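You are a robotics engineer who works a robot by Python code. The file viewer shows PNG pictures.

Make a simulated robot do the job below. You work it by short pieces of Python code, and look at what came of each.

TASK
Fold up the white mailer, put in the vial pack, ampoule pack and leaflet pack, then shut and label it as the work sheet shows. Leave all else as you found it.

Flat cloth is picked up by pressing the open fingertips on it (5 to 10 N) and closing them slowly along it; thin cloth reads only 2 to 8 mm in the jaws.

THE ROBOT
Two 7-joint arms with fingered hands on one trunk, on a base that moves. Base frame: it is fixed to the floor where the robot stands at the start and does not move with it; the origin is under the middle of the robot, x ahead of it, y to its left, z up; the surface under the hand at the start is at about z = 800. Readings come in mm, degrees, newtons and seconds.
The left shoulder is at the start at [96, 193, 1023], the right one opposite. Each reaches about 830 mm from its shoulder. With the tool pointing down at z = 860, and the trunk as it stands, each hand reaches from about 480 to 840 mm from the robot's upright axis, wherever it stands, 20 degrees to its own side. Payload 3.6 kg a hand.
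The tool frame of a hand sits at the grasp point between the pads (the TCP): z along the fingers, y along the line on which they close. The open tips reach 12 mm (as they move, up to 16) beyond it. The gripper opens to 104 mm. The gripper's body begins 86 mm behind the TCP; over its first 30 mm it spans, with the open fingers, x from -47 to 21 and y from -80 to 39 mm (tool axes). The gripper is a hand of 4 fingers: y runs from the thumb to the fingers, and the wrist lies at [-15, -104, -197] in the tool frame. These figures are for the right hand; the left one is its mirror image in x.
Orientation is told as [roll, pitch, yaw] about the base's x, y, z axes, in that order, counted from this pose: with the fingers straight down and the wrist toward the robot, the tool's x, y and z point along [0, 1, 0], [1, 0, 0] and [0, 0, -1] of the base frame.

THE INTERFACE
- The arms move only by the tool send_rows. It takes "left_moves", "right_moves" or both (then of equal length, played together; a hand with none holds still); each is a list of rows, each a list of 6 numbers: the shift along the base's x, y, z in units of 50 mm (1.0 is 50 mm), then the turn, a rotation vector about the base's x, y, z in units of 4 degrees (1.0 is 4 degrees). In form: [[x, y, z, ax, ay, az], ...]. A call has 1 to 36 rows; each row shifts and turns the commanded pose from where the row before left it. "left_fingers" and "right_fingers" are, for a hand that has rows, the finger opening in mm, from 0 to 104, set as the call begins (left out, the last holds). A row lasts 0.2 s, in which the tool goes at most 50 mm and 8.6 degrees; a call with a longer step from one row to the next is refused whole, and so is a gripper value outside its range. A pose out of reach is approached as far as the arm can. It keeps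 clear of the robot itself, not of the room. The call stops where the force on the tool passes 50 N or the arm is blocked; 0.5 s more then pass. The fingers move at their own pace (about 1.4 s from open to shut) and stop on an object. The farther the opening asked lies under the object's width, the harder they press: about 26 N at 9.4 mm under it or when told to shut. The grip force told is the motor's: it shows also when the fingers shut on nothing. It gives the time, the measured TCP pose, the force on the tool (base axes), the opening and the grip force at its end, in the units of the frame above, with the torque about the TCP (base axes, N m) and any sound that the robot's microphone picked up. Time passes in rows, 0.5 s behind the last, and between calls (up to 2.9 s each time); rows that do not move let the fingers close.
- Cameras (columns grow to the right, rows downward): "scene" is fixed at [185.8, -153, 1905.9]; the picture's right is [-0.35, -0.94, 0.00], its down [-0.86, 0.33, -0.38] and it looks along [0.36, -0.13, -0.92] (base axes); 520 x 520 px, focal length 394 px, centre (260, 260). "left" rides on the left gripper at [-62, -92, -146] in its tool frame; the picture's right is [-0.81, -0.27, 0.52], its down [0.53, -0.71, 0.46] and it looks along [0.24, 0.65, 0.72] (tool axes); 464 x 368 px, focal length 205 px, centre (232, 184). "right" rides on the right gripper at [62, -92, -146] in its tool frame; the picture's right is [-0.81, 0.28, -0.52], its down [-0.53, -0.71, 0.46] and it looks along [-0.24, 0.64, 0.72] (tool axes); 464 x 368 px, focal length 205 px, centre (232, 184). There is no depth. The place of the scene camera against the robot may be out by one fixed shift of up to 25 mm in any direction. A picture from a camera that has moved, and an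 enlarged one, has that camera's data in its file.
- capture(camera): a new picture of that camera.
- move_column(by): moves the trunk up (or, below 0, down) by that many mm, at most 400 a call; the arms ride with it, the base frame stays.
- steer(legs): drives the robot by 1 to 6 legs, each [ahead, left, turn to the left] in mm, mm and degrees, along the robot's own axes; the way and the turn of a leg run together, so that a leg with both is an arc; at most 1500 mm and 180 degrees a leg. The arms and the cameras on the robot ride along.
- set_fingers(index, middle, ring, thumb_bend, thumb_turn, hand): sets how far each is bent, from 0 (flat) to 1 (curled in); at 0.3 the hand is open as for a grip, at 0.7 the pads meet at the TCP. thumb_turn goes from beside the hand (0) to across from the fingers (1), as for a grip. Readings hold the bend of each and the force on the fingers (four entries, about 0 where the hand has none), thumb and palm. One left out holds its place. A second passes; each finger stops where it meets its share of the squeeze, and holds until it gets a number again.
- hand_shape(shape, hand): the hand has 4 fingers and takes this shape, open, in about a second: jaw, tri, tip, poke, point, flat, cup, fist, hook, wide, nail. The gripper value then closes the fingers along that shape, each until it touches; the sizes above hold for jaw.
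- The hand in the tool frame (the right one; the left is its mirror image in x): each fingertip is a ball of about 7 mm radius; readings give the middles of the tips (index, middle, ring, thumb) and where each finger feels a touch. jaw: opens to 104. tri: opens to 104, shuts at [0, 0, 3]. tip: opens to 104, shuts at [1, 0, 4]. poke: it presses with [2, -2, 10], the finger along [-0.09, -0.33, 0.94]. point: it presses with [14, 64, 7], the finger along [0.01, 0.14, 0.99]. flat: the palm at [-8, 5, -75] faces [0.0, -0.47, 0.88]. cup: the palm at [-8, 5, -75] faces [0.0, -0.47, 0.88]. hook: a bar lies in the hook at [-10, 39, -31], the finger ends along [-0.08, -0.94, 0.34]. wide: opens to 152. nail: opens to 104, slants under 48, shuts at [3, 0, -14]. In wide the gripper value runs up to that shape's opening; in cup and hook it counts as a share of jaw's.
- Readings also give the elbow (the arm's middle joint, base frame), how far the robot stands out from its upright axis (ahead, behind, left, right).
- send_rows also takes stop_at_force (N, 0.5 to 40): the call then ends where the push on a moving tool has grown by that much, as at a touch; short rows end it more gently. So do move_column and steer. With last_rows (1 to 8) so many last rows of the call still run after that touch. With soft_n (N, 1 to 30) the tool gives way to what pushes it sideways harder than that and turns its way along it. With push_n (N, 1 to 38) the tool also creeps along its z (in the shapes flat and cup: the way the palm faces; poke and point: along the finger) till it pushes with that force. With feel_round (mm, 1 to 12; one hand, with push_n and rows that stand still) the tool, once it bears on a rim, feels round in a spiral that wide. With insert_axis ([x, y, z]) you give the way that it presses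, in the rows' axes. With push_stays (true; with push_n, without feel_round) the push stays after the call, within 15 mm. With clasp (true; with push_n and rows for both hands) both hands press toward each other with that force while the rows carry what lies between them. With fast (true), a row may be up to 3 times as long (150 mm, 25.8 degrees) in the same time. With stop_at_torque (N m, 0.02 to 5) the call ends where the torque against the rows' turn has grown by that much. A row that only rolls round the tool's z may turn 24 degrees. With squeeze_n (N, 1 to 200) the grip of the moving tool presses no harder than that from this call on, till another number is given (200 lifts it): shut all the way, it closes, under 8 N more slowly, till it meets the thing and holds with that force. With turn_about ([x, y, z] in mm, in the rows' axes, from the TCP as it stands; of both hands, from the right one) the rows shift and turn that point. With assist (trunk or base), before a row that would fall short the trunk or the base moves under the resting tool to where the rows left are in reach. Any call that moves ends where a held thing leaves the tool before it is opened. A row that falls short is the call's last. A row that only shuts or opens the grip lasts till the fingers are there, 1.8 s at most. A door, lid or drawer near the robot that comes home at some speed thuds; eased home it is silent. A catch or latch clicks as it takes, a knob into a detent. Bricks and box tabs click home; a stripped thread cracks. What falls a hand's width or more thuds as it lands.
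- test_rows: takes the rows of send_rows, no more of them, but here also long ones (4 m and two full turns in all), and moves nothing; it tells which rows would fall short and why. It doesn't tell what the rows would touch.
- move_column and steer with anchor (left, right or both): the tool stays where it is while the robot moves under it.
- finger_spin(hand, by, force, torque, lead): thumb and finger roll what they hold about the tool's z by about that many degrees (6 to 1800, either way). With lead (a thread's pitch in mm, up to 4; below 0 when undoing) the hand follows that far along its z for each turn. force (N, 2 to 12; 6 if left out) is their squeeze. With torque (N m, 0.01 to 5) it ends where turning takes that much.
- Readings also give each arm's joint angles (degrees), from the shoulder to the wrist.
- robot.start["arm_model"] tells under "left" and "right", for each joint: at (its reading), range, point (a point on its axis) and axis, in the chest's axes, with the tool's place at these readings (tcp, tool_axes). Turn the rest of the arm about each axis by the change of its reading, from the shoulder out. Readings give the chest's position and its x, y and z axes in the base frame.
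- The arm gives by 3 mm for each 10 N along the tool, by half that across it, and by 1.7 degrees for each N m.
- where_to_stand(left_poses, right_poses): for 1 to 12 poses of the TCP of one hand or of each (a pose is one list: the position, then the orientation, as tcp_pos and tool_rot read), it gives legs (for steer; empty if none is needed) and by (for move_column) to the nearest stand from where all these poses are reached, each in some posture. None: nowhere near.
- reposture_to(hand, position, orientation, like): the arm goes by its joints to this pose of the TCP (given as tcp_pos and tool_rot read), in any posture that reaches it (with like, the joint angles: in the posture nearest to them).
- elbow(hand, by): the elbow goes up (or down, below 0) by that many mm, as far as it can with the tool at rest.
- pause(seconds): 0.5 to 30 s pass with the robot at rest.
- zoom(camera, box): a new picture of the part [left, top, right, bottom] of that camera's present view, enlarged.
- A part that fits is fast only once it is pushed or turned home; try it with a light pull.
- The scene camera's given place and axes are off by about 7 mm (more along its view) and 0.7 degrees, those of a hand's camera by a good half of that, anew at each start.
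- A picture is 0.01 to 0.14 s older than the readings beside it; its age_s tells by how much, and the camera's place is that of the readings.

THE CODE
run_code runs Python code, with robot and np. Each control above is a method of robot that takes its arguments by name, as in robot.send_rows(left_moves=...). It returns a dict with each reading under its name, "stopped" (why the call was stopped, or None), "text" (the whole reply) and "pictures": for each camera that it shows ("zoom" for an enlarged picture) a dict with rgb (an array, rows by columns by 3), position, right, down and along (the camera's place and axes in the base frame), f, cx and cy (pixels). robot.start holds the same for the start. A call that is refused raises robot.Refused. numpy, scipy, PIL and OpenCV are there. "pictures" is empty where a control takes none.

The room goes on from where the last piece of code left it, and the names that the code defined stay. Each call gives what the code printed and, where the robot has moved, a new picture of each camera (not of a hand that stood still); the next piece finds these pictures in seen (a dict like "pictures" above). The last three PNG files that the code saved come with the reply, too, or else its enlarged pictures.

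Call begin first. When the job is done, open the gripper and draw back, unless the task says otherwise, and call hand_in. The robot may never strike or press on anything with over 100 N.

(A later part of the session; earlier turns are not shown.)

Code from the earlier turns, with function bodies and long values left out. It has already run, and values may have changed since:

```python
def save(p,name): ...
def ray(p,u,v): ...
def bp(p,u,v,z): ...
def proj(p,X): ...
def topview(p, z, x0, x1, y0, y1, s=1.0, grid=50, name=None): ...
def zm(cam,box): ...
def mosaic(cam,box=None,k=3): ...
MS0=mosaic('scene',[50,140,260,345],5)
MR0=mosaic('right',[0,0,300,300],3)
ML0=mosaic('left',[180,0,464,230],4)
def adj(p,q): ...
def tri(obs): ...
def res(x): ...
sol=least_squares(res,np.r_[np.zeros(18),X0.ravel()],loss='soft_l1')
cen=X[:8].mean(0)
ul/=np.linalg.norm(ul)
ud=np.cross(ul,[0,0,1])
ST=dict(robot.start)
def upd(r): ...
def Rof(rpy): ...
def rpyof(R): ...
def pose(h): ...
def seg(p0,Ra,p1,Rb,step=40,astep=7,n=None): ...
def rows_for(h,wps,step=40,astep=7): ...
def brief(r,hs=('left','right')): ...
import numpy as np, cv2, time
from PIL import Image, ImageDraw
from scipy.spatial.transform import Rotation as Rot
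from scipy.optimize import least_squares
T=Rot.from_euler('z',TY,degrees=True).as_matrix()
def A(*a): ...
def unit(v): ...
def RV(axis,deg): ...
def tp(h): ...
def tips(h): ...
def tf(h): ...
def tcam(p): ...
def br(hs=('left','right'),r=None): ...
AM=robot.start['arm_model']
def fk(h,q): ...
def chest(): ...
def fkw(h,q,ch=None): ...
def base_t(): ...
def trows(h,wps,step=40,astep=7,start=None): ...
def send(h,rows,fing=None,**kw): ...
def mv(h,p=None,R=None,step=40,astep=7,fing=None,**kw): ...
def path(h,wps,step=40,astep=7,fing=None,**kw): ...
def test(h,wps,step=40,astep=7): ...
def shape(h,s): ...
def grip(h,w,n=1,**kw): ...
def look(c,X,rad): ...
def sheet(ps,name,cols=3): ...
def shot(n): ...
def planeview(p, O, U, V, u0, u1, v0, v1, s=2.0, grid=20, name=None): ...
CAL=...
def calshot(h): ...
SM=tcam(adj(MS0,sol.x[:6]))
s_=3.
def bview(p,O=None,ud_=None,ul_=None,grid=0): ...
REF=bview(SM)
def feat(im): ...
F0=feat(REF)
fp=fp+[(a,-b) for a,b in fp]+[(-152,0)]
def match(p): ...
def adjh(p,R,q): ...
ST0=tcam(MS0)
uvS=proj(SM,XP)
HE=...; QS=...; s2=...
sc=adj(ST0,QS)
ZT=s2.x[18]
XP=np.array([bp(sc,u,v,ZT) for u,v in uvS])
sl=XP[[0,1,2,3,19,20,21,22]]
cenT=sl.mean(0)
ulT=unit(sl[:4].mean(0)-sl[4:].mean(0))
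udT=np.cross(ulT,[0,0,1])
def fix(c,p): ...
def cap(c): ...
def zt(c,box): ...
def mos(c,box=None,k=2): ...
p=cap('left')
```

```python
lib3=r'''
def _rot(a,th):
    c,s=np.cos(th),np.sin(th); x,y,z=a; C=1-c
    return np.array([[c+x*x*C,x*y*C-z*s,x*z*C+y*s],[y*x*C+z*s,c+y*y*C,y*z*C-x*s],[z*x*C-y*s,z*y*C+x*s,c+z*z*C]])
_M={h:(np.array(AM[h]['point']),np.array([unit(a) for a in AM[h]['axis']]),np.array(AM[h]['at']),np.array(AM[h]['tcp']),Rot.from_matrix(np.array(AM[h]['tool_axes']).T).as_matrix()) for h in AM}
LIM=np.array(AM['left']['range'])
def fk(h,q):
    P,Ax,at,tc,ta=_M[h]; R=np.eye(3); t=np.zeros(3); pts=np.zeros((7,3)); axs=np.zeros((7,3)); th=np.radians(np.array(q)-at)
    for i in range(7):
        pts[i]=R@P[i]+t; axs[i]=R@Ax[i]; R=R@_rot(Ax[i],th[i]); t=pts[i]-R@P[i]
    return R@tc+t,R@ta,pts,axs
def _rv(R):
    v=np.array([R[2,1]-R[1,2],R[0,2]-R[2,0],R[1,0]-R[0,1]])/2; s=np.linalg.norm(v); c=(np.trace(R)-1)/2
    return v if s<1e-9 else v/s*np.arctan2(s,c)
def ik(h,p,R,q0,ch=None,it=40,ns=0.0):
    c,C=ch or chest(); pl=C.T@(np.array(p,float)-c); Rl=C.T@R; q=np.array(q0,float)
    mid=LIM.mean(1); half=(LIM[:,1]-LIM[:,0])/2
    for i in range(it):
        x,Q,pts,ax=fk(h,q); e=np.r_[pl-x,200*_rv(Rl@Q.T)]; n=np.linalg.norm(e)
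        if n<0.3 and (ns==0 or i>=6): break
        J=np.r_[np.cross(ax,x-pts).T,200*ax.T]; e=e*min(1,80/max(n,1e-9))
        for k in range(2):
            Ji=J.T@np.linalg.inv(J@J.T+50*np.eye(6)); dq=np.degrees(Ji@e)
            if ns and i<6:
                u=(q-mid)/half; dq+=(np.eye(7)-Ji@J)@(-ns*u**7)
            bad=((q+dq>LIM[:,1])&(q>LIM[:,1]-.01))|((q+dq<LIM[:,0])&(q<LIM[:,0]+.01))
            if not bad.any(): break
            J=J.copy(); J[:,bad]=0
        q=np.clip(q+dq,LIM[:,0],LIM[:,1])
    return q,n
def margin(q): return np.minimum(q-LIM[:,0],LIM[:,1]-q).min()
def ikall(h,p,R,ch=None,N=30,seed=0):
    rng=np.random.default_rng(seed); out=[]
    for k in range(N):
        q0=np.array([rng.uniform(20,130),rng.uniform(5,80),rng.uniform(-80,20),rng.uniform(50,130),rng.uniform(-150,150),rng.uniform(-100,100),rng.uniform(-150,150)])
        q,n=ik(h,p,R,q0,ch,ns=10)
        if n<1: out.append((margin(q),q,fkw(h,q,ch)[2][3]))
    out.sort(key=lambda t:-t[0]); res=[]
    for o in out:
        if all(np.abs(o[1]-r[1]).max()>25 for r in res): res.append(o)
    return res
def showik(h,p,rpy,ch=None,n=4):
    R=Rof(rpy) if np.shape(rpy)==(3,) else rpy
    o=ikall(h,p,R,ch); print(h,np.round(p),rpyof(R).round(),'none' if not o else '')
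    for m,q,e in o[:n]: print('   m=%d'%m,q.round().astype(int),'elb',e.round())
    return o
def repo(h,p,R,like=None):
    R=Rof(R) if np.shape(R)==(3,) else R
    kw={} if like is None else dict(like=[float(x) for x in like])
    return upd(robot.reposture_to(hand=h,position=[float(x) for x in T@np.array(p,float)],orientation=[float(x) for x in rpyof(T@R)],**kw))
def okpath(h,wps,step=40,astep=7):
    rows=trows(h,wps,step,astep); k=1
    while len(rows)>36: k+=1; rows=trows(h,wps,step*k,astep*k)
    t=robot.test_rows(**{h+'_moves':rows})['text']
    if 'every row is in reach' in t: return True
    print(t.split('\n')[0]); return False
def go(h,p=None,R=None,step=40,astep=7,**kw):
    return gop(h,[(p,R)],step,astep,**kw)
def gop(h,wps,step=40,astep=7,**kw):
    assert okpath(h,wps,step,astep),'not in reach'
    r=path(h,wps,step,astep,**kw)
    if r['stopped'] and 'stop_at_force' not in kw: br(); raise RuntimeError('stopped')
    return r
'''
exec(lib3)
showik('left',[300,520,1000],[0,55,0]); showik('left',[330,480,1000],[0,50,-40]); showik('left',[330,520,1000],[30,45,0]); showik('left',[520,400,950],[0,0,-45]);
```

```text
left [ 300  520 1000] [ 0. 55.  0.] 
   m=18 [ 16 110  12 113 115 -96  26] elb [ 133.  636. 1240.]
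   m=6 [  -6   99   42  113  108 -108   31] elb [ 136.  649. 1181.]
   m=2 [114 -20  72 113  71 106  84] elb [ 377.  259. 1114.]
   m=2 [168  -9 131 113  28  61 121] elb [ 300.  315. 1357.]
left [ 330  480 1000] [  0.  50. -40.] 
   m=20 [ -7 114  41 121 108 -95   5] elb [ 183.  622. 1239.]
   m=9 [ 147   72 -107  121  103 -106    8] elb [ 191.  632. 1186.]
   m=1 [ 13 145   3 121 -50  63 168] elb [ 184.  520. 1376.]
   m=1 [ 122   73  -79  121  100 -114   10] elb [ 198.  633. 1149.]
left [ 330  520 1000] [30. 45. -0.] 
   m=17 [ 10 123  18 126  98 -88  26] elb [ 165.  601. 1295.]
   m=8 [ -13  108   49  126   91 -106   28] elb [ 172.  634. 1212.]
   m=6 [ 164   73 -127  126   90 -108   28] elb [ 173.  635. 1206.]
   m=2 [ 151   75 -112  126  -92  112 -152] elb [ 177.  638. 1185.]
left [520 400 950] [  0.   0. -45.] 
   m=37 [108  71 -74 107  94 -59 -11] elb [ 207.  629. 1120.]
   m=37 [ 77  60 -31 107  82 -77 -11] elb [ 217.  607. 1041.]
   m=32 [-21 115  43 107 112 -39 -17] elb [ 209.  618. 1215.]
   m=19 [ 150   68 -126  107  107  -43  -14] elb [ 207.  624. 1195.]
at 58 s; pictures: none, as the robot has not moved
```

```python
go('left',[440,520,1080],[0,-10,-20]); br('left')
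MS=mos('scene',[0,110,460,400],3)
topview(MS,800,380,1060,-480,780,1.2,50,'a.png')
showik('left',[598,383,812],[0,0,-109]); showik('left',[520,380,812],[0,0,-90]);
```

```text
t=60.4 stopped=None
  !left joints allow a turn about the tool's z of: [350.0, -20.0]
 l p=[ 442.1  520.2 1082.3] rpy=[ -0.1  -9.8 -19.9] F=[-0.2  0.6 -1.5] w=0.0 g=0.1 elb=[  36.  597. 1322.] ff=[0.0, 0.0, 0.0, 0.0, 0.0, 0.1] q=[ 52 128 -26 118 -40  30 156]
left [598 383 812] [   0.    0. -109.] 
   m=22 [ 107   25  -90   24  125  -91 -113] elb [ 365.  447. 1073.]
   m=22 [ 111   24 -108   24  -38   88   64] elb [ 368.  445. 1083.]
   m=19 [ 102   24  -64   24  101  -96 -111] elb [ 363.  444. 1059.]
   m=18 [101  23 -60  24 -82  96  69] elb [ 362.  443. 1057.]
left [520 380 812] [  0.   0. -90.] 
   m=41 [ 87  52 -62  80 106 -74 -72] elb [ 261.  575. 1034.]
   m=38 [ 82  51 -55  80 -78  77 108] elb [ 259.  570. 1020.]
   m=23 [ 70  41 -29  80  85 -91 -71] elb [253. 537. 966.]
   m=22 [ 69  40 -27  80 -96  92 109] elb [253. 534. 963.]
at 60 s; pictures: scene, left, a.png
```

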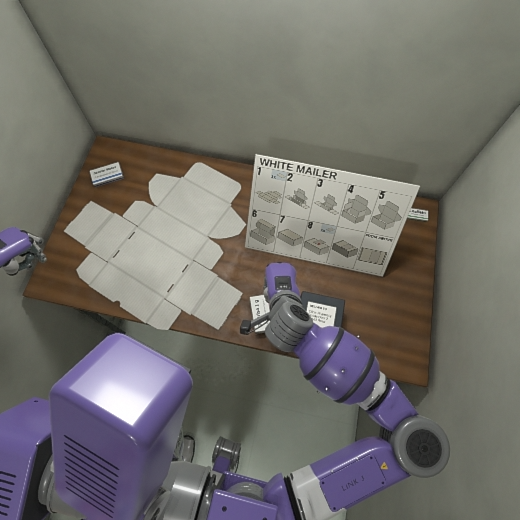

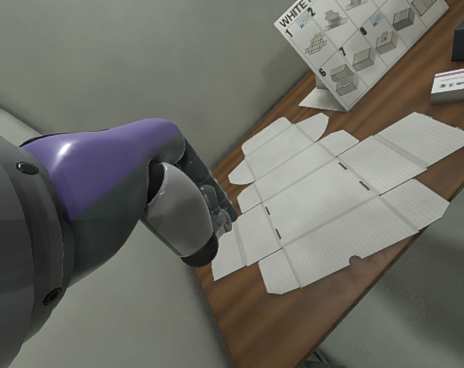

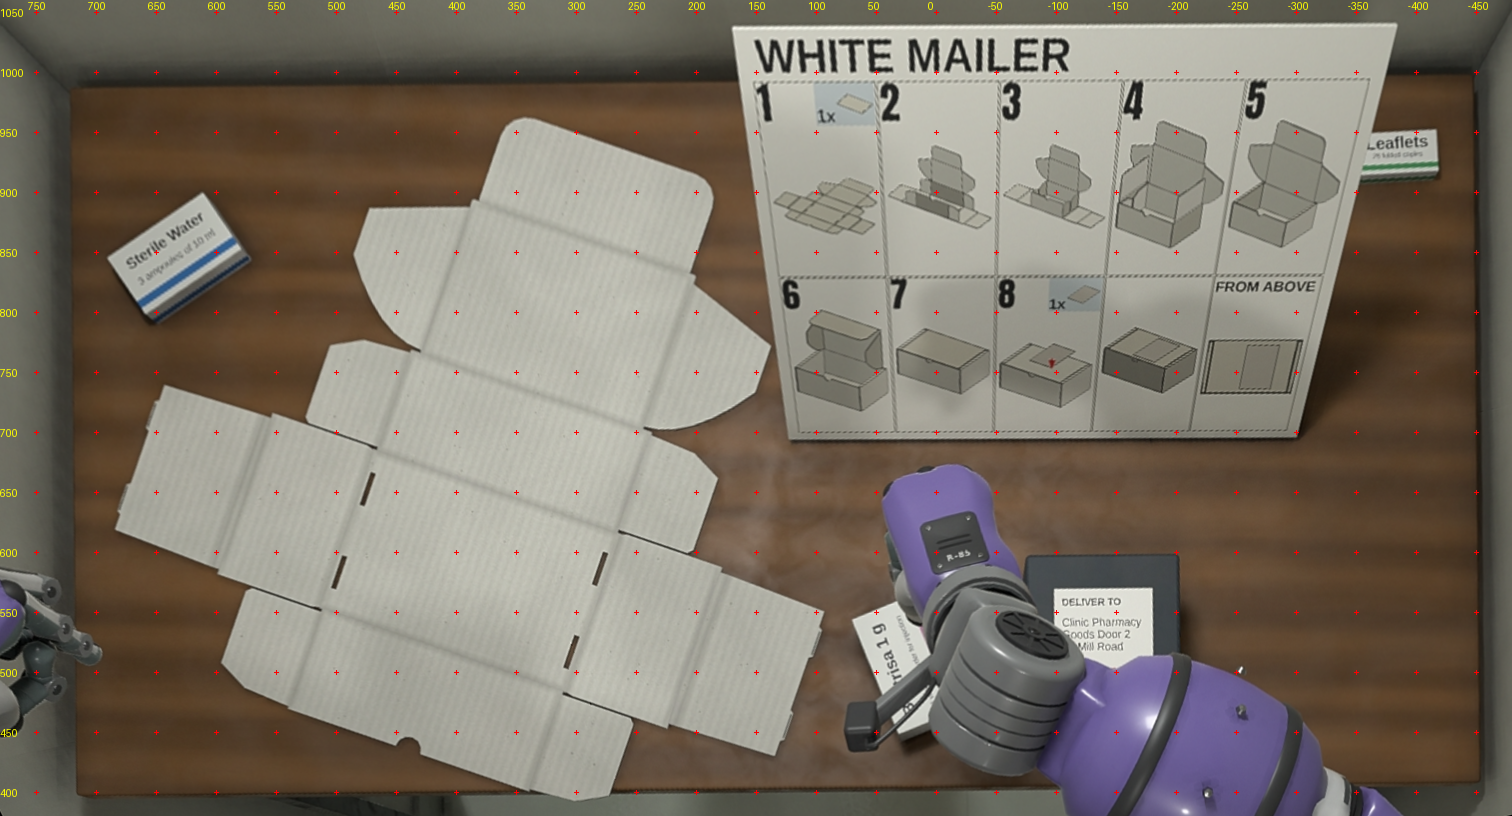

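```python
def jsim(h,q1):
    q0=np.array(ST[h+'_joint angles']); P=[]
    for s in np.linspace(0,1,9):
        p,R,pts,_=fkw(h,q0+(q1-q0)*s); print('  tcp',p.round(),'wr',pts[5].round(),'elb',pts[3].round())
oL=showik('left',[470,430,1030],[0,-10,-50],n=6); oR=showik('right',[470,0,1030],[0,-25,20],n=6)
qL=[o[1] for o in oL if o[1][5]<0 and o[1][4]>0][0]; qR=[o[1] for o in oR if o[1][5]<0 and o[1][4]>0][0]
jsim('left',qL); print(); jsim('right',qR)
```

```text
left [ 470  430 1030] [  0. -10. -50.] 
   m=31 [-32  95  73 113 116 -56 -26] elb [ 129.  653. 1156.]
   m=31 [ 61  68  -4 113  98 -79 -19] elb [ 164.  633. 1053.]
   m=31 [123  86 -81 113 114 -58 -25] elb [ 131.  653. 1147.]
   m=31 [ 90  84 -45 113 111 -61 -24] elb [ 135.  652. 1130.]
   m=30 [ 24 116   0 113 -32  36 130] elb [ 123.  623. 1274.]
   m=18 [-21  95  61 113 -63  55 153] elb [ 128.  653. 1161.]
right [ 470    0 1030] [  0. -25.  20.] none
Traceback (most recent call last):
  File "code19", line 7, in <module>
    qL=[o[1] for o in oL if o[1][5]<0 and o[1][4]>0][0]; qR=[o[1] for o in oR if o[1][5]<0 and o[1][4]>0][0]
                                                            ~~~~~~~~~~~~~~~~~~~~~~~~~~~~~~~~~~~~~~~~~~~~~^^^
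IndexError: list index out of range
at 60 s; pictures: none, as the robot has not moved
```

```python
oR=showik('right',[540,0,1010],[0,-10,20],n=6)
qL=A(61,68,-4,113,98,-79,-19); qR=[o[1] for o in oR if o[1][5]<0 and o[1][4]>0][0]
jsim('left',qL); print(); jsim('right',qR)
```

```text
right [ 540    0 1010] [  0. -10.  20.] 
   m=22 [ 80  40 -28 121  49 -92  28] elb [ 278. -233.  999.]
   m=22 [ 101   56  -57  121 -121   73 -139] elb [ 262. -286. 1090.]
   m=22 [111  58 -69 121  61 -68  44] elb [ 258. -294. 1119.]
   m=21 [  81   42  -30  121 -129   90 -151] elb [ 276. -241. 1008.]
   m=20 [ 150   57 -116  121   65  -48   56] elb [ 244. -291. 1222.]
   m=9 [ -5 138  30 121  63 -27  73] elb [ 233. -240. 1321.]
  tcp [ 442.  521. 1082.] wr [ 319.  583. 1259.] elb [  36.  598. 1319.]
  tcp [ 497.  488. 1132.] wr [ 330.  580. 1248.] elb [  46.  619. 1287.]
  tcp [ 539.  491. 1180.] wr [ 341.  576. 1239.] elb [  58.  636. 1253.]
  tcp [ 567.  520. 1203.] wr [ 351.  571. 1232.] elb [  72.  647. 1219.]
  tcp [ 581.  551. 1187.] wr [ 361.  566. 1225.] elb [  88.  654. 1184.]
  tcp [ 579.  560. 1141.] wr [ 370.  561. 1220.] elb [ 106.  656. 1149.]
  tcp [ 560.  535. 1086.] wr [ 378.  555. 1215.] elb [ 124.  653. 1115.]
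  tcp [ 522.  486. 1045.] wr [ 386.  550. 1210.] elb [ 144.  645. 1083.]
  tcp [ 470.  431. 1028.] wr [ 393.  544. 1205.] elb [ 164.  632. 1052.]

  tcp [ 523.    3. 1013.] wr [ 394.  -46. 1189.] elb [ 254. -297. 1152.]
  tcp [ 469.  125. 1057.] wr [ 396.  -37. 1192.] elb [ 265. -289. 1138.]
  tcp [ 434.  188. 1163.] wr [ 399.  -31. 1195.] elb [ 274. -281. 1122.]
  tcp [ 448.  176. 1277.] wr [ 401.  -27. 1197.] elb [ 281. -273. 1104.]
  tcp [ 511.  112. 1336.] wr [ 404.  -27. 1198.] elb [ 285. -265. 1085.]
  tcp [ 587.   40. 1310.] wr [ 406.  -30. 1198.] elb [ 287. -257. 1064.]
  tcp [ 630.   -6. 1215.] wr [ 410.  -37. 1197.] elb [ 287. -249. 1043.]
  tcp [ 614.  -14. 1099.] wr [ 413.  -47. 1193.] elb [ 284. -241. 1021.]
  tcp [ 540.   -0. 1010.] wr [ 416.  -61. 1186.] elb [ 278. -233.  999.]
at 60 s; pictures: none, as the robot has not moved
```

```python
go('left',[560,440,1080],[0,-10,-30]); br('left')
oL=showik('left',[570,400,1030],[0,-10,-50],n=6)
qL=min([o[1] for o in oL if o[1][5]<0 and o[1][4]>0],key=lambda q:abs(q[0]-80))
jsim('left',qL)
```

```text
t=61.7 stopped=None
  !left joints allow a turn about the tool's z of: [110.0, -20.0]
 l p=[ 561.   440.9 1082.4] rpy=[  0.   -9.8 -29.9] F=[ 1.  -0.3 -0.3] w=0.0 g=0.1 elb=[ 177.  577. 1327.] ff=[0.0, 0.0, 0.0, 0.1, 0.0, 0.0] q=[ 11 131  11 100 -30  28 150]
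left [ 570  400 1030] [  0. -10. -50.] 
   m=50 [118  66 -75  93 109 -60 -26] elb [ 231.  617. 1141.]
   m=37 [ 90  56 -33  93  92 -78 -22] elb [ 253.  593. 1065.]
   m=29 [-24 117  53  93 132 -44 -37] elb [ 221.  611. 1221.]
   m=25 [-15 121  39  93 -37  40 136] elb [ 220.  600. 1250.]
   m=18 [ 151   64 -119   93  127  -47  -35] elb [ 221.  614. 1208.]
   m=17 [ 81  39  -7  93  74 -97 -25] elb [ 286.  535. 1005.]
  tcp [ 561.  441. 1082.] wr [ 451.  522. 1258.] elb [ 175.  575. 1328.]
  tcp [ 604.  490. 1166.] wr [ 422.  576. 1265.] elb [ 136.  613. 1289.]
  tcp [ 617.  576. 1228.] wr [ 399.  616. 1254.] elb [ 111.  640. 1238.]
  tcp [ 610.  668. 1233.] wr [ 387.  641. 1233.] elb [ 103.  654. 1180.]
  tcp [ 600.  723. 1180.] wr [ 390.  650. 1208.] elb [ 114.  655. 1121.]
  tcp [ 600.  711. 1100.] wr [ 407.  641. 1187.] elb [ 142.  643. 1070.]
  tcp [ 606.  632. 1035.] wr [ 434.  614. 1177.] elb [ 184.  618. 1031.]
  tcp [ 599.  516. 1012.] wr [ 465.  572. 1182.] elb [ 234.  582. 1008.]
  tcp [ 570.  400. 1030.] wr [ 493.  515. 1206.] elb [ 286.  535. 1005.]
at 62 s; pictures: scene, left
```

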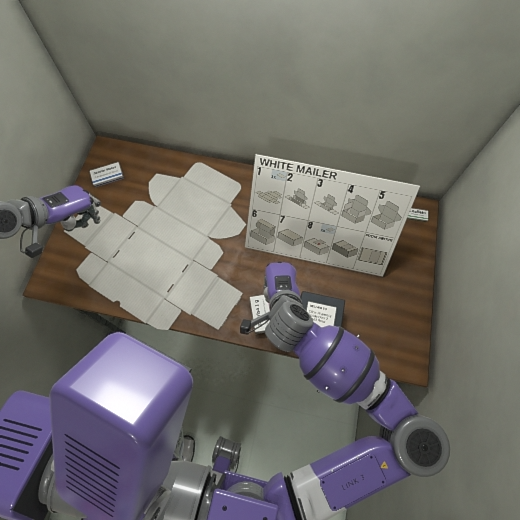

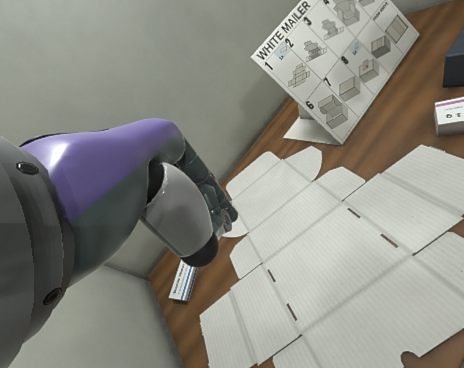

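```python
go('left',[570,380,1060],[0,-10,-30])
upd(robot.elbow(hand='left',by=-230)); br('left')
q0=np.array(ST['left_joint angles']); print(q0)
q1=q0.copy(); q1[4]+=180; q1[5]*=-1; q1[6]+=-180 if q0[6]>0 else 180; print(q1); jsim('left',q1)
```

```text
t=63.5 stopped=None
  !left hand out of reach, approached as far as the arm can: row 1
 l p=[ 570.8  380.7 1057.8] rpy=[ -0.3 -10.3 -30.3] F=[ 0.7  0.1 -0.1] w=0.0 g=0.1 elb=[ 205.  562. 1327.] ff=[0.0, 0.1, 0.1, 0.1, 0.0, 0.1] q=[  4 134  18 105 -43  21 167]
[  3.5 134.2  17.8 104.9 -43.2  20.6 166.7]
[  3.5 134.2  17.8 104.9 136.8 -20.6 -13.3]
  tcp [ 571.  382. 1057.] wr [ 460.  466. 1232.] elb [ 203.  561. 1327.]
  tcp [ 580.  359. 1077.] wr [ 460.  466. 1232.] elb [ 203.  561. 1327.]
  tcp [ 596.  350. 1098.] wr [ 460.  466. 1232.] elb [ 203.  561. 1327.]
  tcp [ 613.  356. 1112.] wr [ 460.  466. 1232.] elb [ 203.  561. 1327.]
  tcp [ 625.  372. 1114.] wr [ 460.  466. 1232.] elb [ 203.  561. 1327.]
  tcp [ 627.  389. 1105.] wr [ 460.  466. 1232.] elb [ 203.  561. 1327.]
  tcp [ 617.  400. 1088.] wr [ 460.  466. 1232.] elb [ 203.  561. 1327.]
  tcp [ 597.  398. 1069.] wr [ 460.  466. 1232.] elb [ 203.  561. 1327.]
  tcp [ 571.  382. 1057.] wr [ 460.  466. 1232.] elb [ 203.  561. 1327.]
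at 64 s; pictures: scene, left
```

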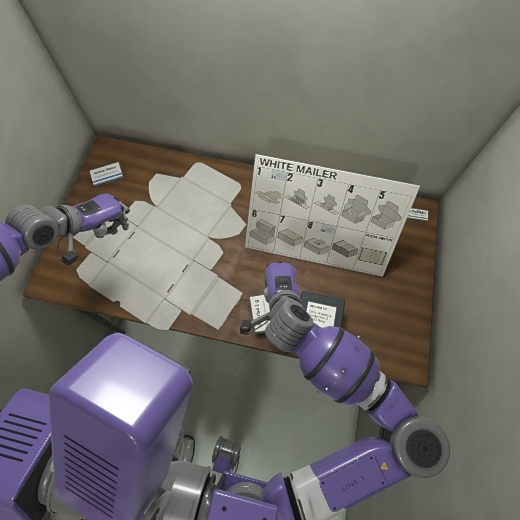

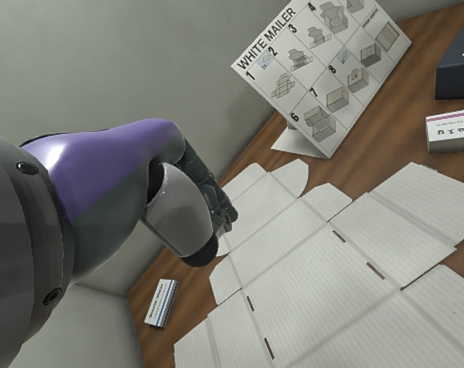

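```python
p,R=tp('left'); repo('left',p,R,q1); br('left')
upd(robot.steer(legs=[[0,-30,0]])); print(base_t())
for tgt,rp in [([540,300,1060],[0,-10,-50]),([500,330,1040],[0,-10,-50])]:
    oL=showik('left',tgt,rp,n=8)
    qa,_=ik('left',tgt,Rof(rp),ST['left_joint angles']); print(qa)
    qb,_=ik('left',tgt,Rof(rp),A(100,65,-55,105,100,-70,-25)); print(qb)
    for s in np.linspace(0,1,7):
        p,R,pts,_=fkw('left',qa+(qb-qa)*s); print('  tcp',p.round(),'wr',pts[5].round(),'elb',pts[3].round())
```

```text
t=67.5 stopped=None
 l p=[ 570.8  380.5 1058.3] rpy=[ -0.  -10.4 -30.3] F=[-0.6 -0.5  0.1] w=0.0 g=0.1 elb=[ 204.  565. 1323.] ff=[0.0, 0.1, 0.1, 0.0, 0.0, 0.1] q=[  3 133  20 105 131 -22  -8]
(array([ -0.5, 122.5]), -0.29999999999999716)
left [ 540  300 1060] [  0. -10. -50.] 
   m=38 [121  64 -73 105 101 -60  -8] elb [ 241.  580. 1151.]
   m=34 [ 92  52 -32 105  86 -81  -7] elb [ 271.  548. 1065.]
   m=27 [-19 119  56 105 121 -42 -17] elb [ 221.  573. 1240.]
   m=11 [-16 121  51 105 -56  40 161] elb [ 219.  570. 1251.]
   m=9 [  82   29   -5  105   68 -105  -12] elb [310. 462. 995.]
   m=7 [-58 116 106 105 101 -60  -8] elb [ 241.  580. 1153.]
   m=6 [ 163   60 -128  105  123  -40  -19] elb [ 220.  571. 1248.]
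   m=4 [  82   24   -1  105 -117  110  165] elb [319. 439. 986.]
[ -7.  125.6  37.4 105.2 135.7 -33.8 -27.3]
[106.2  60.3 -53.7 105.2  94.9 -68.2  -6.8]
  tcp [ 540.  300. 1060.] wr [ 463.  415. 1236.] elb [ 215.  556. 1283.]
  tcp [ 528.  407. 1083.] wr [ 423.  502. 1257.] elb [ 148.  592. 1265.]
  tcp [ 506.  467. 1077.] wr [ 390.  559. 1244.] elb [ 107.  615. 1219.]
  tcp [ 498.  474. 1054.] wr [ 382.  578. 1215.] elb [ 102.  625. 1161.]
  tcp [ 509.  436. 1037.] wr [ 404.  556. 1194.] elb [ 133.  621. 1114.]
  tcp [ 527.  371. 1039.] wr [ 439.  498. 1200.] elb [ 190.  602. 1096.]
  tcp [ 540.  300. 1060.] wr [ 463.  415. 1236.] elb [ 252.  572. 1115.]
left [ 500  330 1040] [  0. -10. -50.] 
   m=30 [ 80  60 -23 113  90 -79  -8] elb [ 223.  576. 1053.]
   m=30 [-21 108  59 113 114 -45 -16] elb [ 181.  602. 1204.]
   m=30 [112  73 -66 113 102 -59 -10] elb [ 195.  603. 1135.]
   m=22 [  8 124  17 113 -33  28 140] elb [ 174.  565. 1300.]
   m=10 [ 12 136   5 113   0  24 112] elb [ 178.  526. 1347.]
   m=6 [-27 107  66 113 -68  47 165] elb [ 182.  604. 1193.]
   m=5 [  73   32    4  113 -109  109  167] elb [280. 477. 967.]
   m=2 [  12  144    0  113 -158  -26  -87] elb [ 184.  496. 1371.]
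[  2.1 117.3  27.9 113.4 131.4 -33.8 -27.7]
[100.5  71.  -52.  113.4  99.1 -63.7  -9.4]
  tcp [ 500.  330. 1040.] wr [ 423.  445. 1216.] elb [ 174.  584. 1265.]
  tcp [ 490.  392. 1051.] wr [ 397.  497. 1225.] elb [ 129.  605. 1244.]
  tcp [ 479.  425. 1048.] wr [ 378.  529. 1218.] elb [ 102.  619. 1207.]
  tcp [ 475.  429. 1038.] wr [ 373.  540. 1204.] elb [  99.  625. 1166.]
  tcp [ 480.  408. 1030.] wr [ 384.  527. 1194.] elb [ 119.  624. 1131.]
  tcp [ 490.  371. 1030.] wr [ 404.  494. 1197.] elb [ 156.  615. 1112.]
  tcp [ 500.  330. 1040.] wr [ 423.  445. 1216.] elb [ 200.  600. 1116.]
at 69 s; pictures: scene, right, left
```

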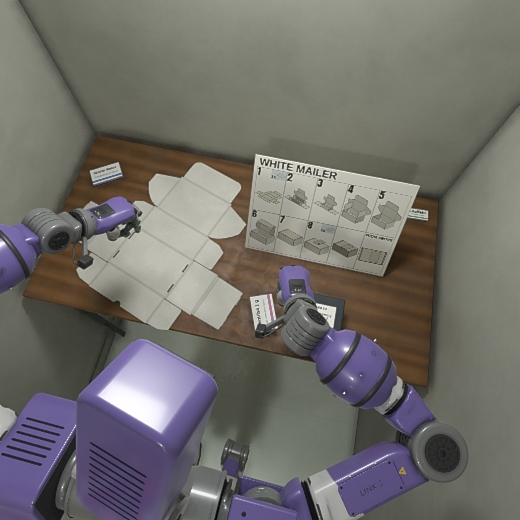

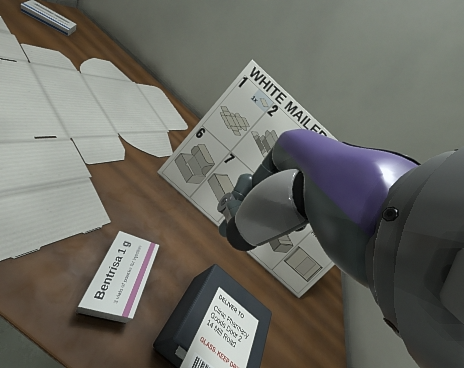

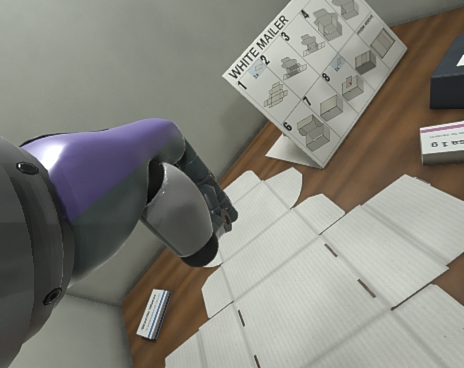

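```python
go('left',[500,330,1040],[0,-10,-50]); repo('left',[500,330,1040],[0,-10,-50],A(90,65,-38,113,95,-72,-9)); br('left')
go('left',[540,420,1000],[0,-5,-70])
qR,n=ik('right',[540,-20,1010],Rof([0,-10,20]),A(90,47,-42,121,55,-82,34)); print(qR,n); jsim('right',qR)
repo('right',[540,-20,1010],[0,-10,20],qR); br()
```

```text
t=72.9 stopped=None
 l p=[ 499.2  328.3 1038.5] rpy=[ -0.2  -9.7 -49.8] F=[ 0.5 -0.3  0. ] w=0.0 g=0.1 elb=[ 211.  593. 1089.] ff=[0.0, 0.0, 0.0, 0.1, 0.0, 0.0] q=[ 89  66 -37 113  95 -70  -8]
[ 89.2  47.9 -42.2 121.1  53.6 -82.8  35.9] 0.2395468931783011
  tcp [ 522.  -26. 1015.] wr [ 393.  -76. 1191.] elb [ 252. -326. 1154.]
  tcp [ 469.   86. 1051.] wr [ 396.  -71. 1192.] elb [ 259. -322. 1143.]
  tcp [ 437.  148. 1146.] wr [ 398.  -68. 1193.] elb [ 265. -317. 1131.]
  tcp [ 455.  144. 1249.] wr [ 401.  -66. 1193.] elb [ 270. -312. 1118.]
  tcp [ 516.   93. 1304.] wr [ 404.  -65. 1193.] elb [ 273. -308. 1105.]
  tcp [ 587.   30. 1283.] wr [ 407.  -67. 1193.] elb [ 275. -303. 1090.]
  tcp [ 626.  -14. 1200.] wr [ 410.  -70. 1191.] elb [ 276. -299. 1075.]
  tcp [ 610.  -27. 1094.] wr [ 413.  -74. 1189.] elb [ 276. -294. 1060.]
  tcp [ 540.  -20. 1010.] wr [ 416.  -81. 1186.] elb [ 274. -290. 1044.]
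t=78.9 stopped=None
 l p=[ 542.3  421.6 1001.3] rpy=[  0.3  -5.5 -70.2] F=[ 0.3 -0.9  0.8] w=0.0 g=0.1 elb=[ 246.  572. 1082.] ff=[0.0, 0.0, 0.0, 0.0, 0.0, 0.1] q=[ 93  59 -39  81 106 -88 -51]
 r p=[ 540.2  -19.3 1009.4] rpy=[ -0.1 -10.3  19.9] F=[0.9 0.2 0.3] w=0.0 g=0.0 elb=[ 273. -289. 1039.] ff=[0.0, 0.1, 0.0, 0.0, 0.0, 0.1] q=[ 89  48 -42 121  53 -83  36]
at 79 s; pictures: scene, right, left
```

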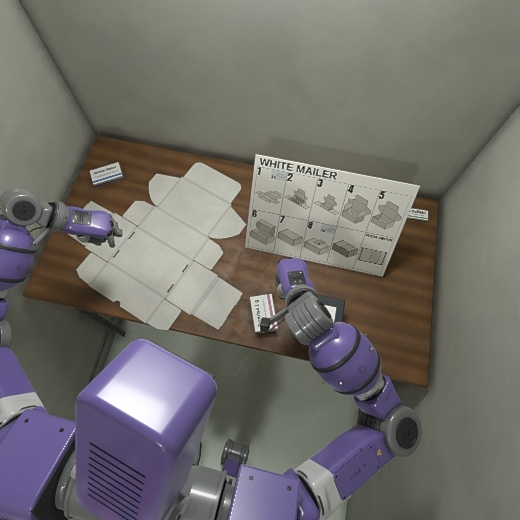

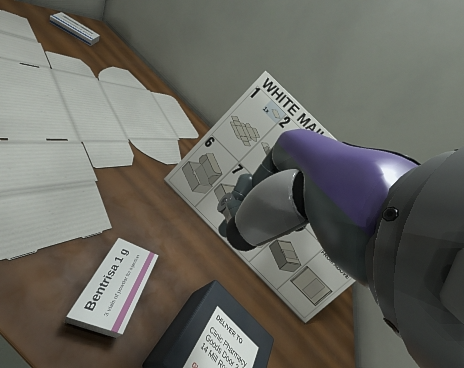

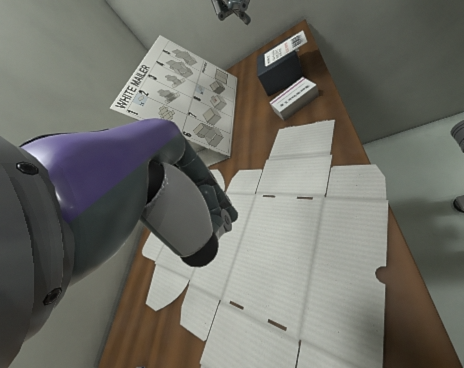

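```python
lib4=r'''
from matplotlib.path import Path as MPath
'''
lib4=r'''
def mir(P): return [(a,-b) for a,b in P][::-1]
_fe=[(-72,105.5),(-72,166),(-76,170.5),(-139.5,170.5),(-152.5,145),(-155.5,105.5)]
_be=[(-a,b) for a,b in _fe]
_wg=[(286,97.5),(258.5,176.5),(217,176.5),(200,163),(186,150),(175,137),(166,123),(162,111),(160.5,97.5)]
_so=[(69.5,109),(70.5,114),(70.5,197.5),(-70.5,197.5),(-70.5,114),(-69.5,109)]
_st=[(66.5,197.5),(66.5,204),(-66.5,204),(-66.5,197.5)]
_si=[(66.5,204),(63.5,290),(50,290),(48,293),(25,293),(23.5,290),(-23.5,290),(-25,293),(-48,293),(-50,290),(-63.5,290),(-66.5,204)]
PAN={ # name: parent, hinge point, outward direction, polygon
'base':(None,None,None,[(69.5,109),(-69.5,109),(-69.5,-109),(69.5,-109)]),
'F':('base',(-69.5,0),(-1,0),[(-69.5,105.5),(-157,105.5),(-157,11),(-150,8),(-146.5,0),(-150,-8),(-157,-11),(-157,-105.5),(-69.5,-105.5)]),
'B':('base',(69.5,0),(1,0),[(69.5,105.5),(158,105.5),(158,-105.5),(69.5,-105.5)]),
'FL':('F',(0,105.5),(0,1),_fe),'FR':('F',(0,-105.5),(0,-1),mir(_fe)),
'BL':('B',(0,105.5),(0,1),_be),'BR':('B',(0,-105.5),(0,-1),mir(_be)),
'L':('base',(0,109),(0,1),_so),'Ls':('L',(0,197.5),(0,1),_st),'Li':('Ls',(0,204),(0,1),_si),
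'R':('base',(0,-109),(0,-1),mir(_so)),'Rs':('R',(0,-197.5),(0,-1),mir(_st)),'Ri':('Rs',(0,-204),(0,-1),mir(_si)),
'lid':('B',(158,0),(1,0),[(158,97.5),(293,98),(293,-98),(158,-97.5)]),
'WL':('lid',(0,97.5),(0,1),_wg),'WR':('lid',(0,-97.5),(0,-1),mir(_wg)),
'tuck':('lid',(293,0),(1,0),[(293,93),(351,93),(362,90),(370,82),(373,71),(373,-71),(370,-82),(362,-90),(351,-93),(293,-93)])}
SLOTS=[[(s*22.5,t*100),(s*51,t*100),(s*51,t*104),(s*22.5,t*104)] for s in(1,-1) for t in(1,-1)]
ANG=[k for k in PAN if k!='base']
BX=dict(x=583.4,y=387.5,z=801.8,yaw=-18.94,pitch=0.,roll=0.,**{k:0. for k in ANG})
TH=1.0
def frames(B):
    F={'base':(Rot.from_euler('xyz',[B['roll'],B['pitch'],B['yaw']],degrees=True).as_matrix(),A(B['x'],B['y'],B['z']))}
    for k in ANG:
        par,hp,o,_=PAN[k]; R,t=F[par]; hp=A(*hp,0); Ri=_rot(np.cross(A(*o,0),[0,0,1.]),np.radians(B[k]))
        F[k]=(R@Ri,t+R@(hp-Ri@hp))
    return F
def bpt(k,a,b,n=0,B=None):
    R,t=frames(B or BX)[k]; return t+R@A(a,b,n)
def W(a,b,z,B=None):
    B=B or BX; return A(B['x'],B['y'],B['z'])+RV([0,0,1],B['yaw'])@A(a,b,z)
def toB(X,B=None):
    B=B or BX; return (np.array(X)-A(B['x'],B['y'],B['z']))@RV([0,0,1],B['yaw'])
def BR_(rpy,B=None): return RV([0,0,1],(B or BX)['yaw'])@(Rof(rpy) if np.shape(rpy)==(3,) else rpy)
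def inpoly(P,Q):
    P=np.array(P,float); x,y=Q[:,0],Q[:,1]; c=np.zeros(len(Q),bool)
    for i in range(len(P)):
        (x1,y1),(x2,y2)=P[i],P[i-1]
        if y1!=y2: c^=((y1>y)!=(y2>y))&(x<(x2-x1)*(y-y1)/(y2-y1)+x1)
    return c
def polydist(P,Q):
    P=np.array(P,float); d=np.full(len(Q),1e9)
    for i in range(len(P)):
        a,b=P[i],P[i-1]; t=np.clip((Q-a)@(b-a)/((b-a)@(b-a)),0,1); d=np.minimum(d,np.linalg.norm(Q-a-t[:,None]*(b-a),axis=1))
    return np.where(inpoly(P,Q),0,d)
def edgepts(step=4):
    out=[]
    for k in PAN:
        for P in [PAN[k][3]]+(SLOTS if k=='base' else []):
            P=np.array(P,float)
            for i in range(len(P)):
                a,b=P[i-1],P[i]; L=np.linalg.norm(b-a); n=max(1,int(L/step)); tg=(b-a)/L
                for t in (np.arange(n)+.5)/n:
                    q=a+(b-a)*t; nn=A(-tg[1],tg[0])*.6
                    cre=all(any(inpoly(PAN[j][3],np.array([q+s*nn]))[0] for j in PAN) for s in(1,-1)) and len(P)!=4 or False
                    out.append((k,q[0],q[1],tg[0],tg[1],L))
    return out
_E=edgepts(); EK=np.array([e[0] for e in _E]); EP=np.array([e[1:] for e in _E])
_n=np.c_[-EP[:,3],EP[:,2]]*.6
_in=lambda Q:np.any([inpoly(PAN[j][3],Q) for j in PAN],0)&~np.any([inpoly(s,Q) for s in SLOTS],0)
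ECRE=_in(EP[:,:2]+_n)&_in(EP[:,:2]-_n)
def eworld(B,cam):
    F=frames(B); X=np.zeros((len(EP),3)); D=np.zeros((len(EP),3))
    for k,(R,t) in F.items():
        m=EK==k; sg=np.sign((cam-t)@R[:,2]); X[m]=t+EP[m,:2]@R[:,:2].T+sg*TH*R[:,2]; D[m]=EP[m,2:4]@R[:,:2].T
    return X,D,F
def visible(X,F,cam,sph=None):
    vis=np.ones(len(X),bool); d=cam-X; L=np.linalg.norm(d,axis=1)
    for k,(R,t) in F.items():
        n=R[:,2]; den=d@n; den=np.where(np.abs(den)<1e-9,1e-9,den); s=((t-X)@n)/den
        hit=(s*L>3)&(s<1)&(EK!=k)
        if hit.any(): vis&=~(hit&inpoly(PAN[k][3],((X+s[:,None]*d-t)@R)[:,:2]))
    if sph is not None:
        u=d/L[:,None]
        for c in sph:
            if np.linalg.norm(c[:3]-cam)<c[3]+4: continue
            s=np.clip(((c[:3]-X)*u).sum(1),0,L); vis&=np.linalg.norm(X+s[:,None]*u-c[:3],axis=1)>c[3]+1
    return vis
def capsule(a,b,r,r2=None,st=6):
    a,b=A(*a),A(*b); n=max(2,int(np.linalg.norm(b-a)/st)+1); t=np.linspace(0,1,n)[:,None]
    return np.c_[a+(b-a)*t,r+((r2 or r)-r)*t]
def _finger(mcp,tip,l=(44,25,18),k=.75):
    mcp,tip=A(*mcp),A(*tip); d=tip-mcp; L=np.linalg.norm(d); u=d/L; v=unit(np.cross([-1,0,0],u)) # v points to the back of the finger
    best=None
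    for th in np.linspace(0,1.9,40):
        ang=A(0,th,th+th*k); xy=np.c_[np.cos(ang),np.sin(ang)]*np.array(l)[:,None]; e=abs(np.linalg.norm(xy.sum(0))-L)
        if best is None or e<best[0]: best=(e,xy)
    xy=np.cumsum(best[1],0); ph=np.arctan2(xy[-1,1],xy[-1,0]); xy=xy@np.array([[np.cos(ph),-np.sin(ph)],[np.sin(ph),np.cos(ph)]]); xy*=L/xy[-1,0]
    J=[mcp]+[mcp+u*x-v*y for x,y in xy]
    return np.r_[capsule(J[0],J[1],9,8.5),capsule(J[1],J[2],8.5,7.5),capsule(J[2],J[3],7.5,7)]
def handmodel(h,tp_=None):
    t=np.array(tp_ if tp_ is not None else ST[h+'_fingertips'],float).copy()
    if h=='left': t[:,0]*=-1
    parts={}
    for n,m,i in(('index',(11,31,-73),0),('middle',(-11,33,-77),1),('ring',(-32,29,-78),2)): parts[n]=_finger(m,t[i])
    c=A(8,-28,-92); d=t[3]-c; L=np.linalg.norm(d); bow=np.sqrt(max(0,(104**2-L**2)))*.42; v=unit(np.cross([1,0,0],d))
    m1=c+d*.42+v*bow; m2=c+d*.8+v*bow*.7
    parts['thumb']=np.r_[capsule(c,m1,16,13),capsule(m1,m2,10,9),capsule(m2,t[3],9,7.5)]
    parts['palm']=np.concatenate([capsule((x,-42,-120),(x,24,-82),19,13,10) for x in(4,-12,-29)])
    parts['wrist']=np.r_[capsule((-15,-66,-146),(-15,-104,-197),36,48,15)]
    parts['cam']=np.r_[capsule((62,-94,-150),(66,-104,-162),15),capsule((60,-100,-156),(10,-95,-170),8)]
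    if h=='left':
        for k in parts: parts[k][:,0]*=-1
    return parts
def handw(h,p=None,R=None,tp_=None,elb=None):
    if p is None: p,R=tp(h); elb=T.T@np.array(ST[h+'_elbow'])
    parts={k:np.c_[p+v[:,:3]@R.T,v[:,3]] for k,v in handmodel(h,tp_).items()}
    if elb is not None:
        w=p+R@A(15 if h=='left' else -15,-104,-197); parts['fore']=np.r_[capsule(w,w+(elb-w)*.35,48,72,25),capsule(w+(elb-w)*.35,elb,72,55,25)]
    return parts
def allsph(): return np.concatenate([v for h in('left','right') for v in handw(h).values()])
def clear(parts,B=None,lim=8):
    F=frames(B or BX); out={}
    for n,S_ in parts.items():
        for k,(R,t) in F.items():
            Q=(S_[:,:3]-t)@R
            if (np.abs(Q[:,2])-S_[:,3]).min()>lim+TH: continue
            d=(np.hypot(polydist(PAN[k][3],Q[:,:2]),Q[:,2])-S_[:,3]-TH).min()
            if d<lim: out[n+'-'+k]=round(float(d),1)
        on=S_[:,0]>400-S_[:,3]
        if on.any():
            d=(np.hypot(np.maximum(0,S_[on,2]-800),np.maximum(0,400-S_[on,0]))-S_[on,3]).min()
            if d<lim: out[n+'-table']=round(float(d),1)
        d=(730-S_[:,1]-S_[:,3]).min()
        if d<lim+10: out[n+'-wall']=round(float(d),1)
    return out
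def hh(P1,P2):
    best=(1e9,)
    for n,a in P1.items():
        for m,b in P2.items():
            d=(np.linalg.norm(a[:,None,:3]-b[None,:,:3],axis=2)-a[:,None,3]-b[None,:,3]).min()
            if d<best[0]: best=(round(float(d)),n,m)
    return best
def overlay(p,B=None,hands=False,s=1,name=None):
    I=Image.fromarray(np.asarray(p['rgb']).astype('uint8'))
    if s!=1: I=I.resize((int(I.width*s),int(I.height*s)),Image.BICUBIC)
    d=ImageDraw.Draw(I); X,D,F=eworld(B or BX,p['position']); v=visible(X,F,p['position'],p.get('sph'))&((X-p['position'])@p['along']>10)
    for (u,w),c in zip(proj(p,X[v])*s,ECRE[v]): d.ellipse([u-1,w-1,u+.5,w+.5],fill=(0,160,255) if c else (255,0,0))
    if hands:
        for c in allsph():
            z=(c[:3]-p['position'])@p['along']
            if z>60: u,w=proj(p,c[:3])*s; r=c[3]*p['f']/z*s; d.ellipse([u-r,w-r,u+r,w+r],outline=(0,255,0))
    if name: I.save(name)
    return np.array(I)
_fix0=fix
def fix(c,p):
    o=adj(tcam(p),QS) if c=='scene' else adjh(tcam(p),tp(c)[1],HE[c]); o['sph']=allsph(); return o
def autofit(ps,keys,B=None,rng=(6,4,2.5,1.5),verbose=True,prior=None):
    B=dict(B or BX); G=[cv2.GaussianBlur(np.asarray(p['rgb']).astype('float32').min(2),(0,0),.8) for p in ps]
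    for rg in rng:
        obs=[]
        for p,g in zip(ps,G):
            X,D,F=eworld(B,p['position']); z=(X-p['position'])@p['along']; v=visible(X,F,p['position'],p.get('sph'))&(z>30)&~ECRE&(EP[:,4]>9)
            uv=proj(p,X); tg=proj(p,X+D)-uv; ln=np.linalg.norm(tg,axis=1); tg/=np.maximum(ln,1e-6)[:,None]; nr=np.c_[-tg[:,1],tg[:,0]]; sc=p['f']/z
            v&=(uv[:,0]>5)&(uv[:,1]>5)&(uv[:,0]<g.shape[1]-5)&(uv[:,1]<g.shape[0]-5)&(ln>.25*sc); I=np.where(v)[0]
            if not len(I): continue
            o=np.linspace(-1,1,41)[None]*(rg*sc[I])[:,None]; gr=0
            for tt in(-1.5,0,1.5):
                def smp(e):
                    Q=(uv[I]+tg[I]*tt)[:,None]+nr[I][:,None]*(o+e)[...,None]-.5
                    return cv2.remap(g,Q[...,0].astype('float32'),Q[...,1].astype('float32'),cv2.INTER_LINEAR,borderMode=cv2.BORDER_REPLICATE)
                gr=gr+(smp(.7)-smp(-.7))/3
            gr=np.abs(gr); sc_=gr*(1-.4*np.linspace(-1,1,41)**2); j=sc_.argmax(1); ar=np.arange(len(I)); ok=(gr[ar,j]>5)&(j>0)&(j<40)
            obs.append((p,I[ok],(uv[I]+nr[I]*o[ar,j][:,None])[ok],nr[I][ok],sc[I][ok]))
        x0=np.array([B[k] for k in keys])
        def rs(x):
            B2=dict(B); B2.update(zip(keys,x))
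            return np.concatenate([((proj(p,eworld(B2,p['position'])[0][I])-t)*n).sum(1)/s for p,I,t,n,s in obs]+[(x-x0)*.1])
        s=least_squares(rs,x0,loss='cauchy',f_scale=max(.5,rg/4)); B.update(zip(keys,map(float,s.x)))
    if verbose: print('fit',{k:round(B[k],1) for k in keys},'n',len(s.fun),'med',round(float(np.median(np.abs(s.fun))),2))
    return B
def ptfit(obs,keys,B=None):
    B=dict(B or BX); x0=np.array([B[k] for k in keys])
    def rs(x):
        B2=dict(B); B2.update(zip(keys,x)); F=frames(B2); r=[]
        for p,k,ab,uv in obs:
            X=F[k][1]+F[k][0]@A(*ab,0); r+=list((proj(p,X)-uv)*((X-p['position'])@p['along'])/p['f'])
        return np.r_[r,(x-x0)*.01]
    s=least_squares(rs,x0); B.update(zip(keys,map(float,s.x))); print('ptfit',{k:round(B[k],1) for k in keys},s.fun[:2*len(obs)].round(1)); return B
def views(cs=('scene','left','right'),rad=330):
    out=[]
    for c in cs:
        if c=='scene':
            p=cap(c); u,v=proj(p,W(20,0,50)); k=rad*.33; u=np.clip(u,k,520-k); out.append(mos(c,[int(u-k),int(v-k),int(u+k),int(v+k)],4))
        else: out.append(mos(c,None,2))
    return out
def showv(V,B=None,ov=True):
    for i,p in enumerate(V[:3]):
        if ov: overlay(p,B,name='v%d.png'%i)
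        else: save(p,'v%d.png'%i)
'''
exec(lib4)
shape('left','jaw')
t=time.time(); V=views(); print(time.time()-t)
BX=autofit(V,['x','y','z','yaw']); print(time.time()-t)
overlay(V[0],hands=True,name='v0.png'); overlay(V[1],name='v1.png'); overlay(V[2],hands=False,name='v2.png')
```

```text
14.946012258529663
fit {'x': 583.0, 'y': 387.3, 'z': 802.7, 'yaw': -18.9} n 1559 med 0.3
16.017930030822754
at 80 s; pictures: scene, left, v0.png, v1.png, v2.png
```

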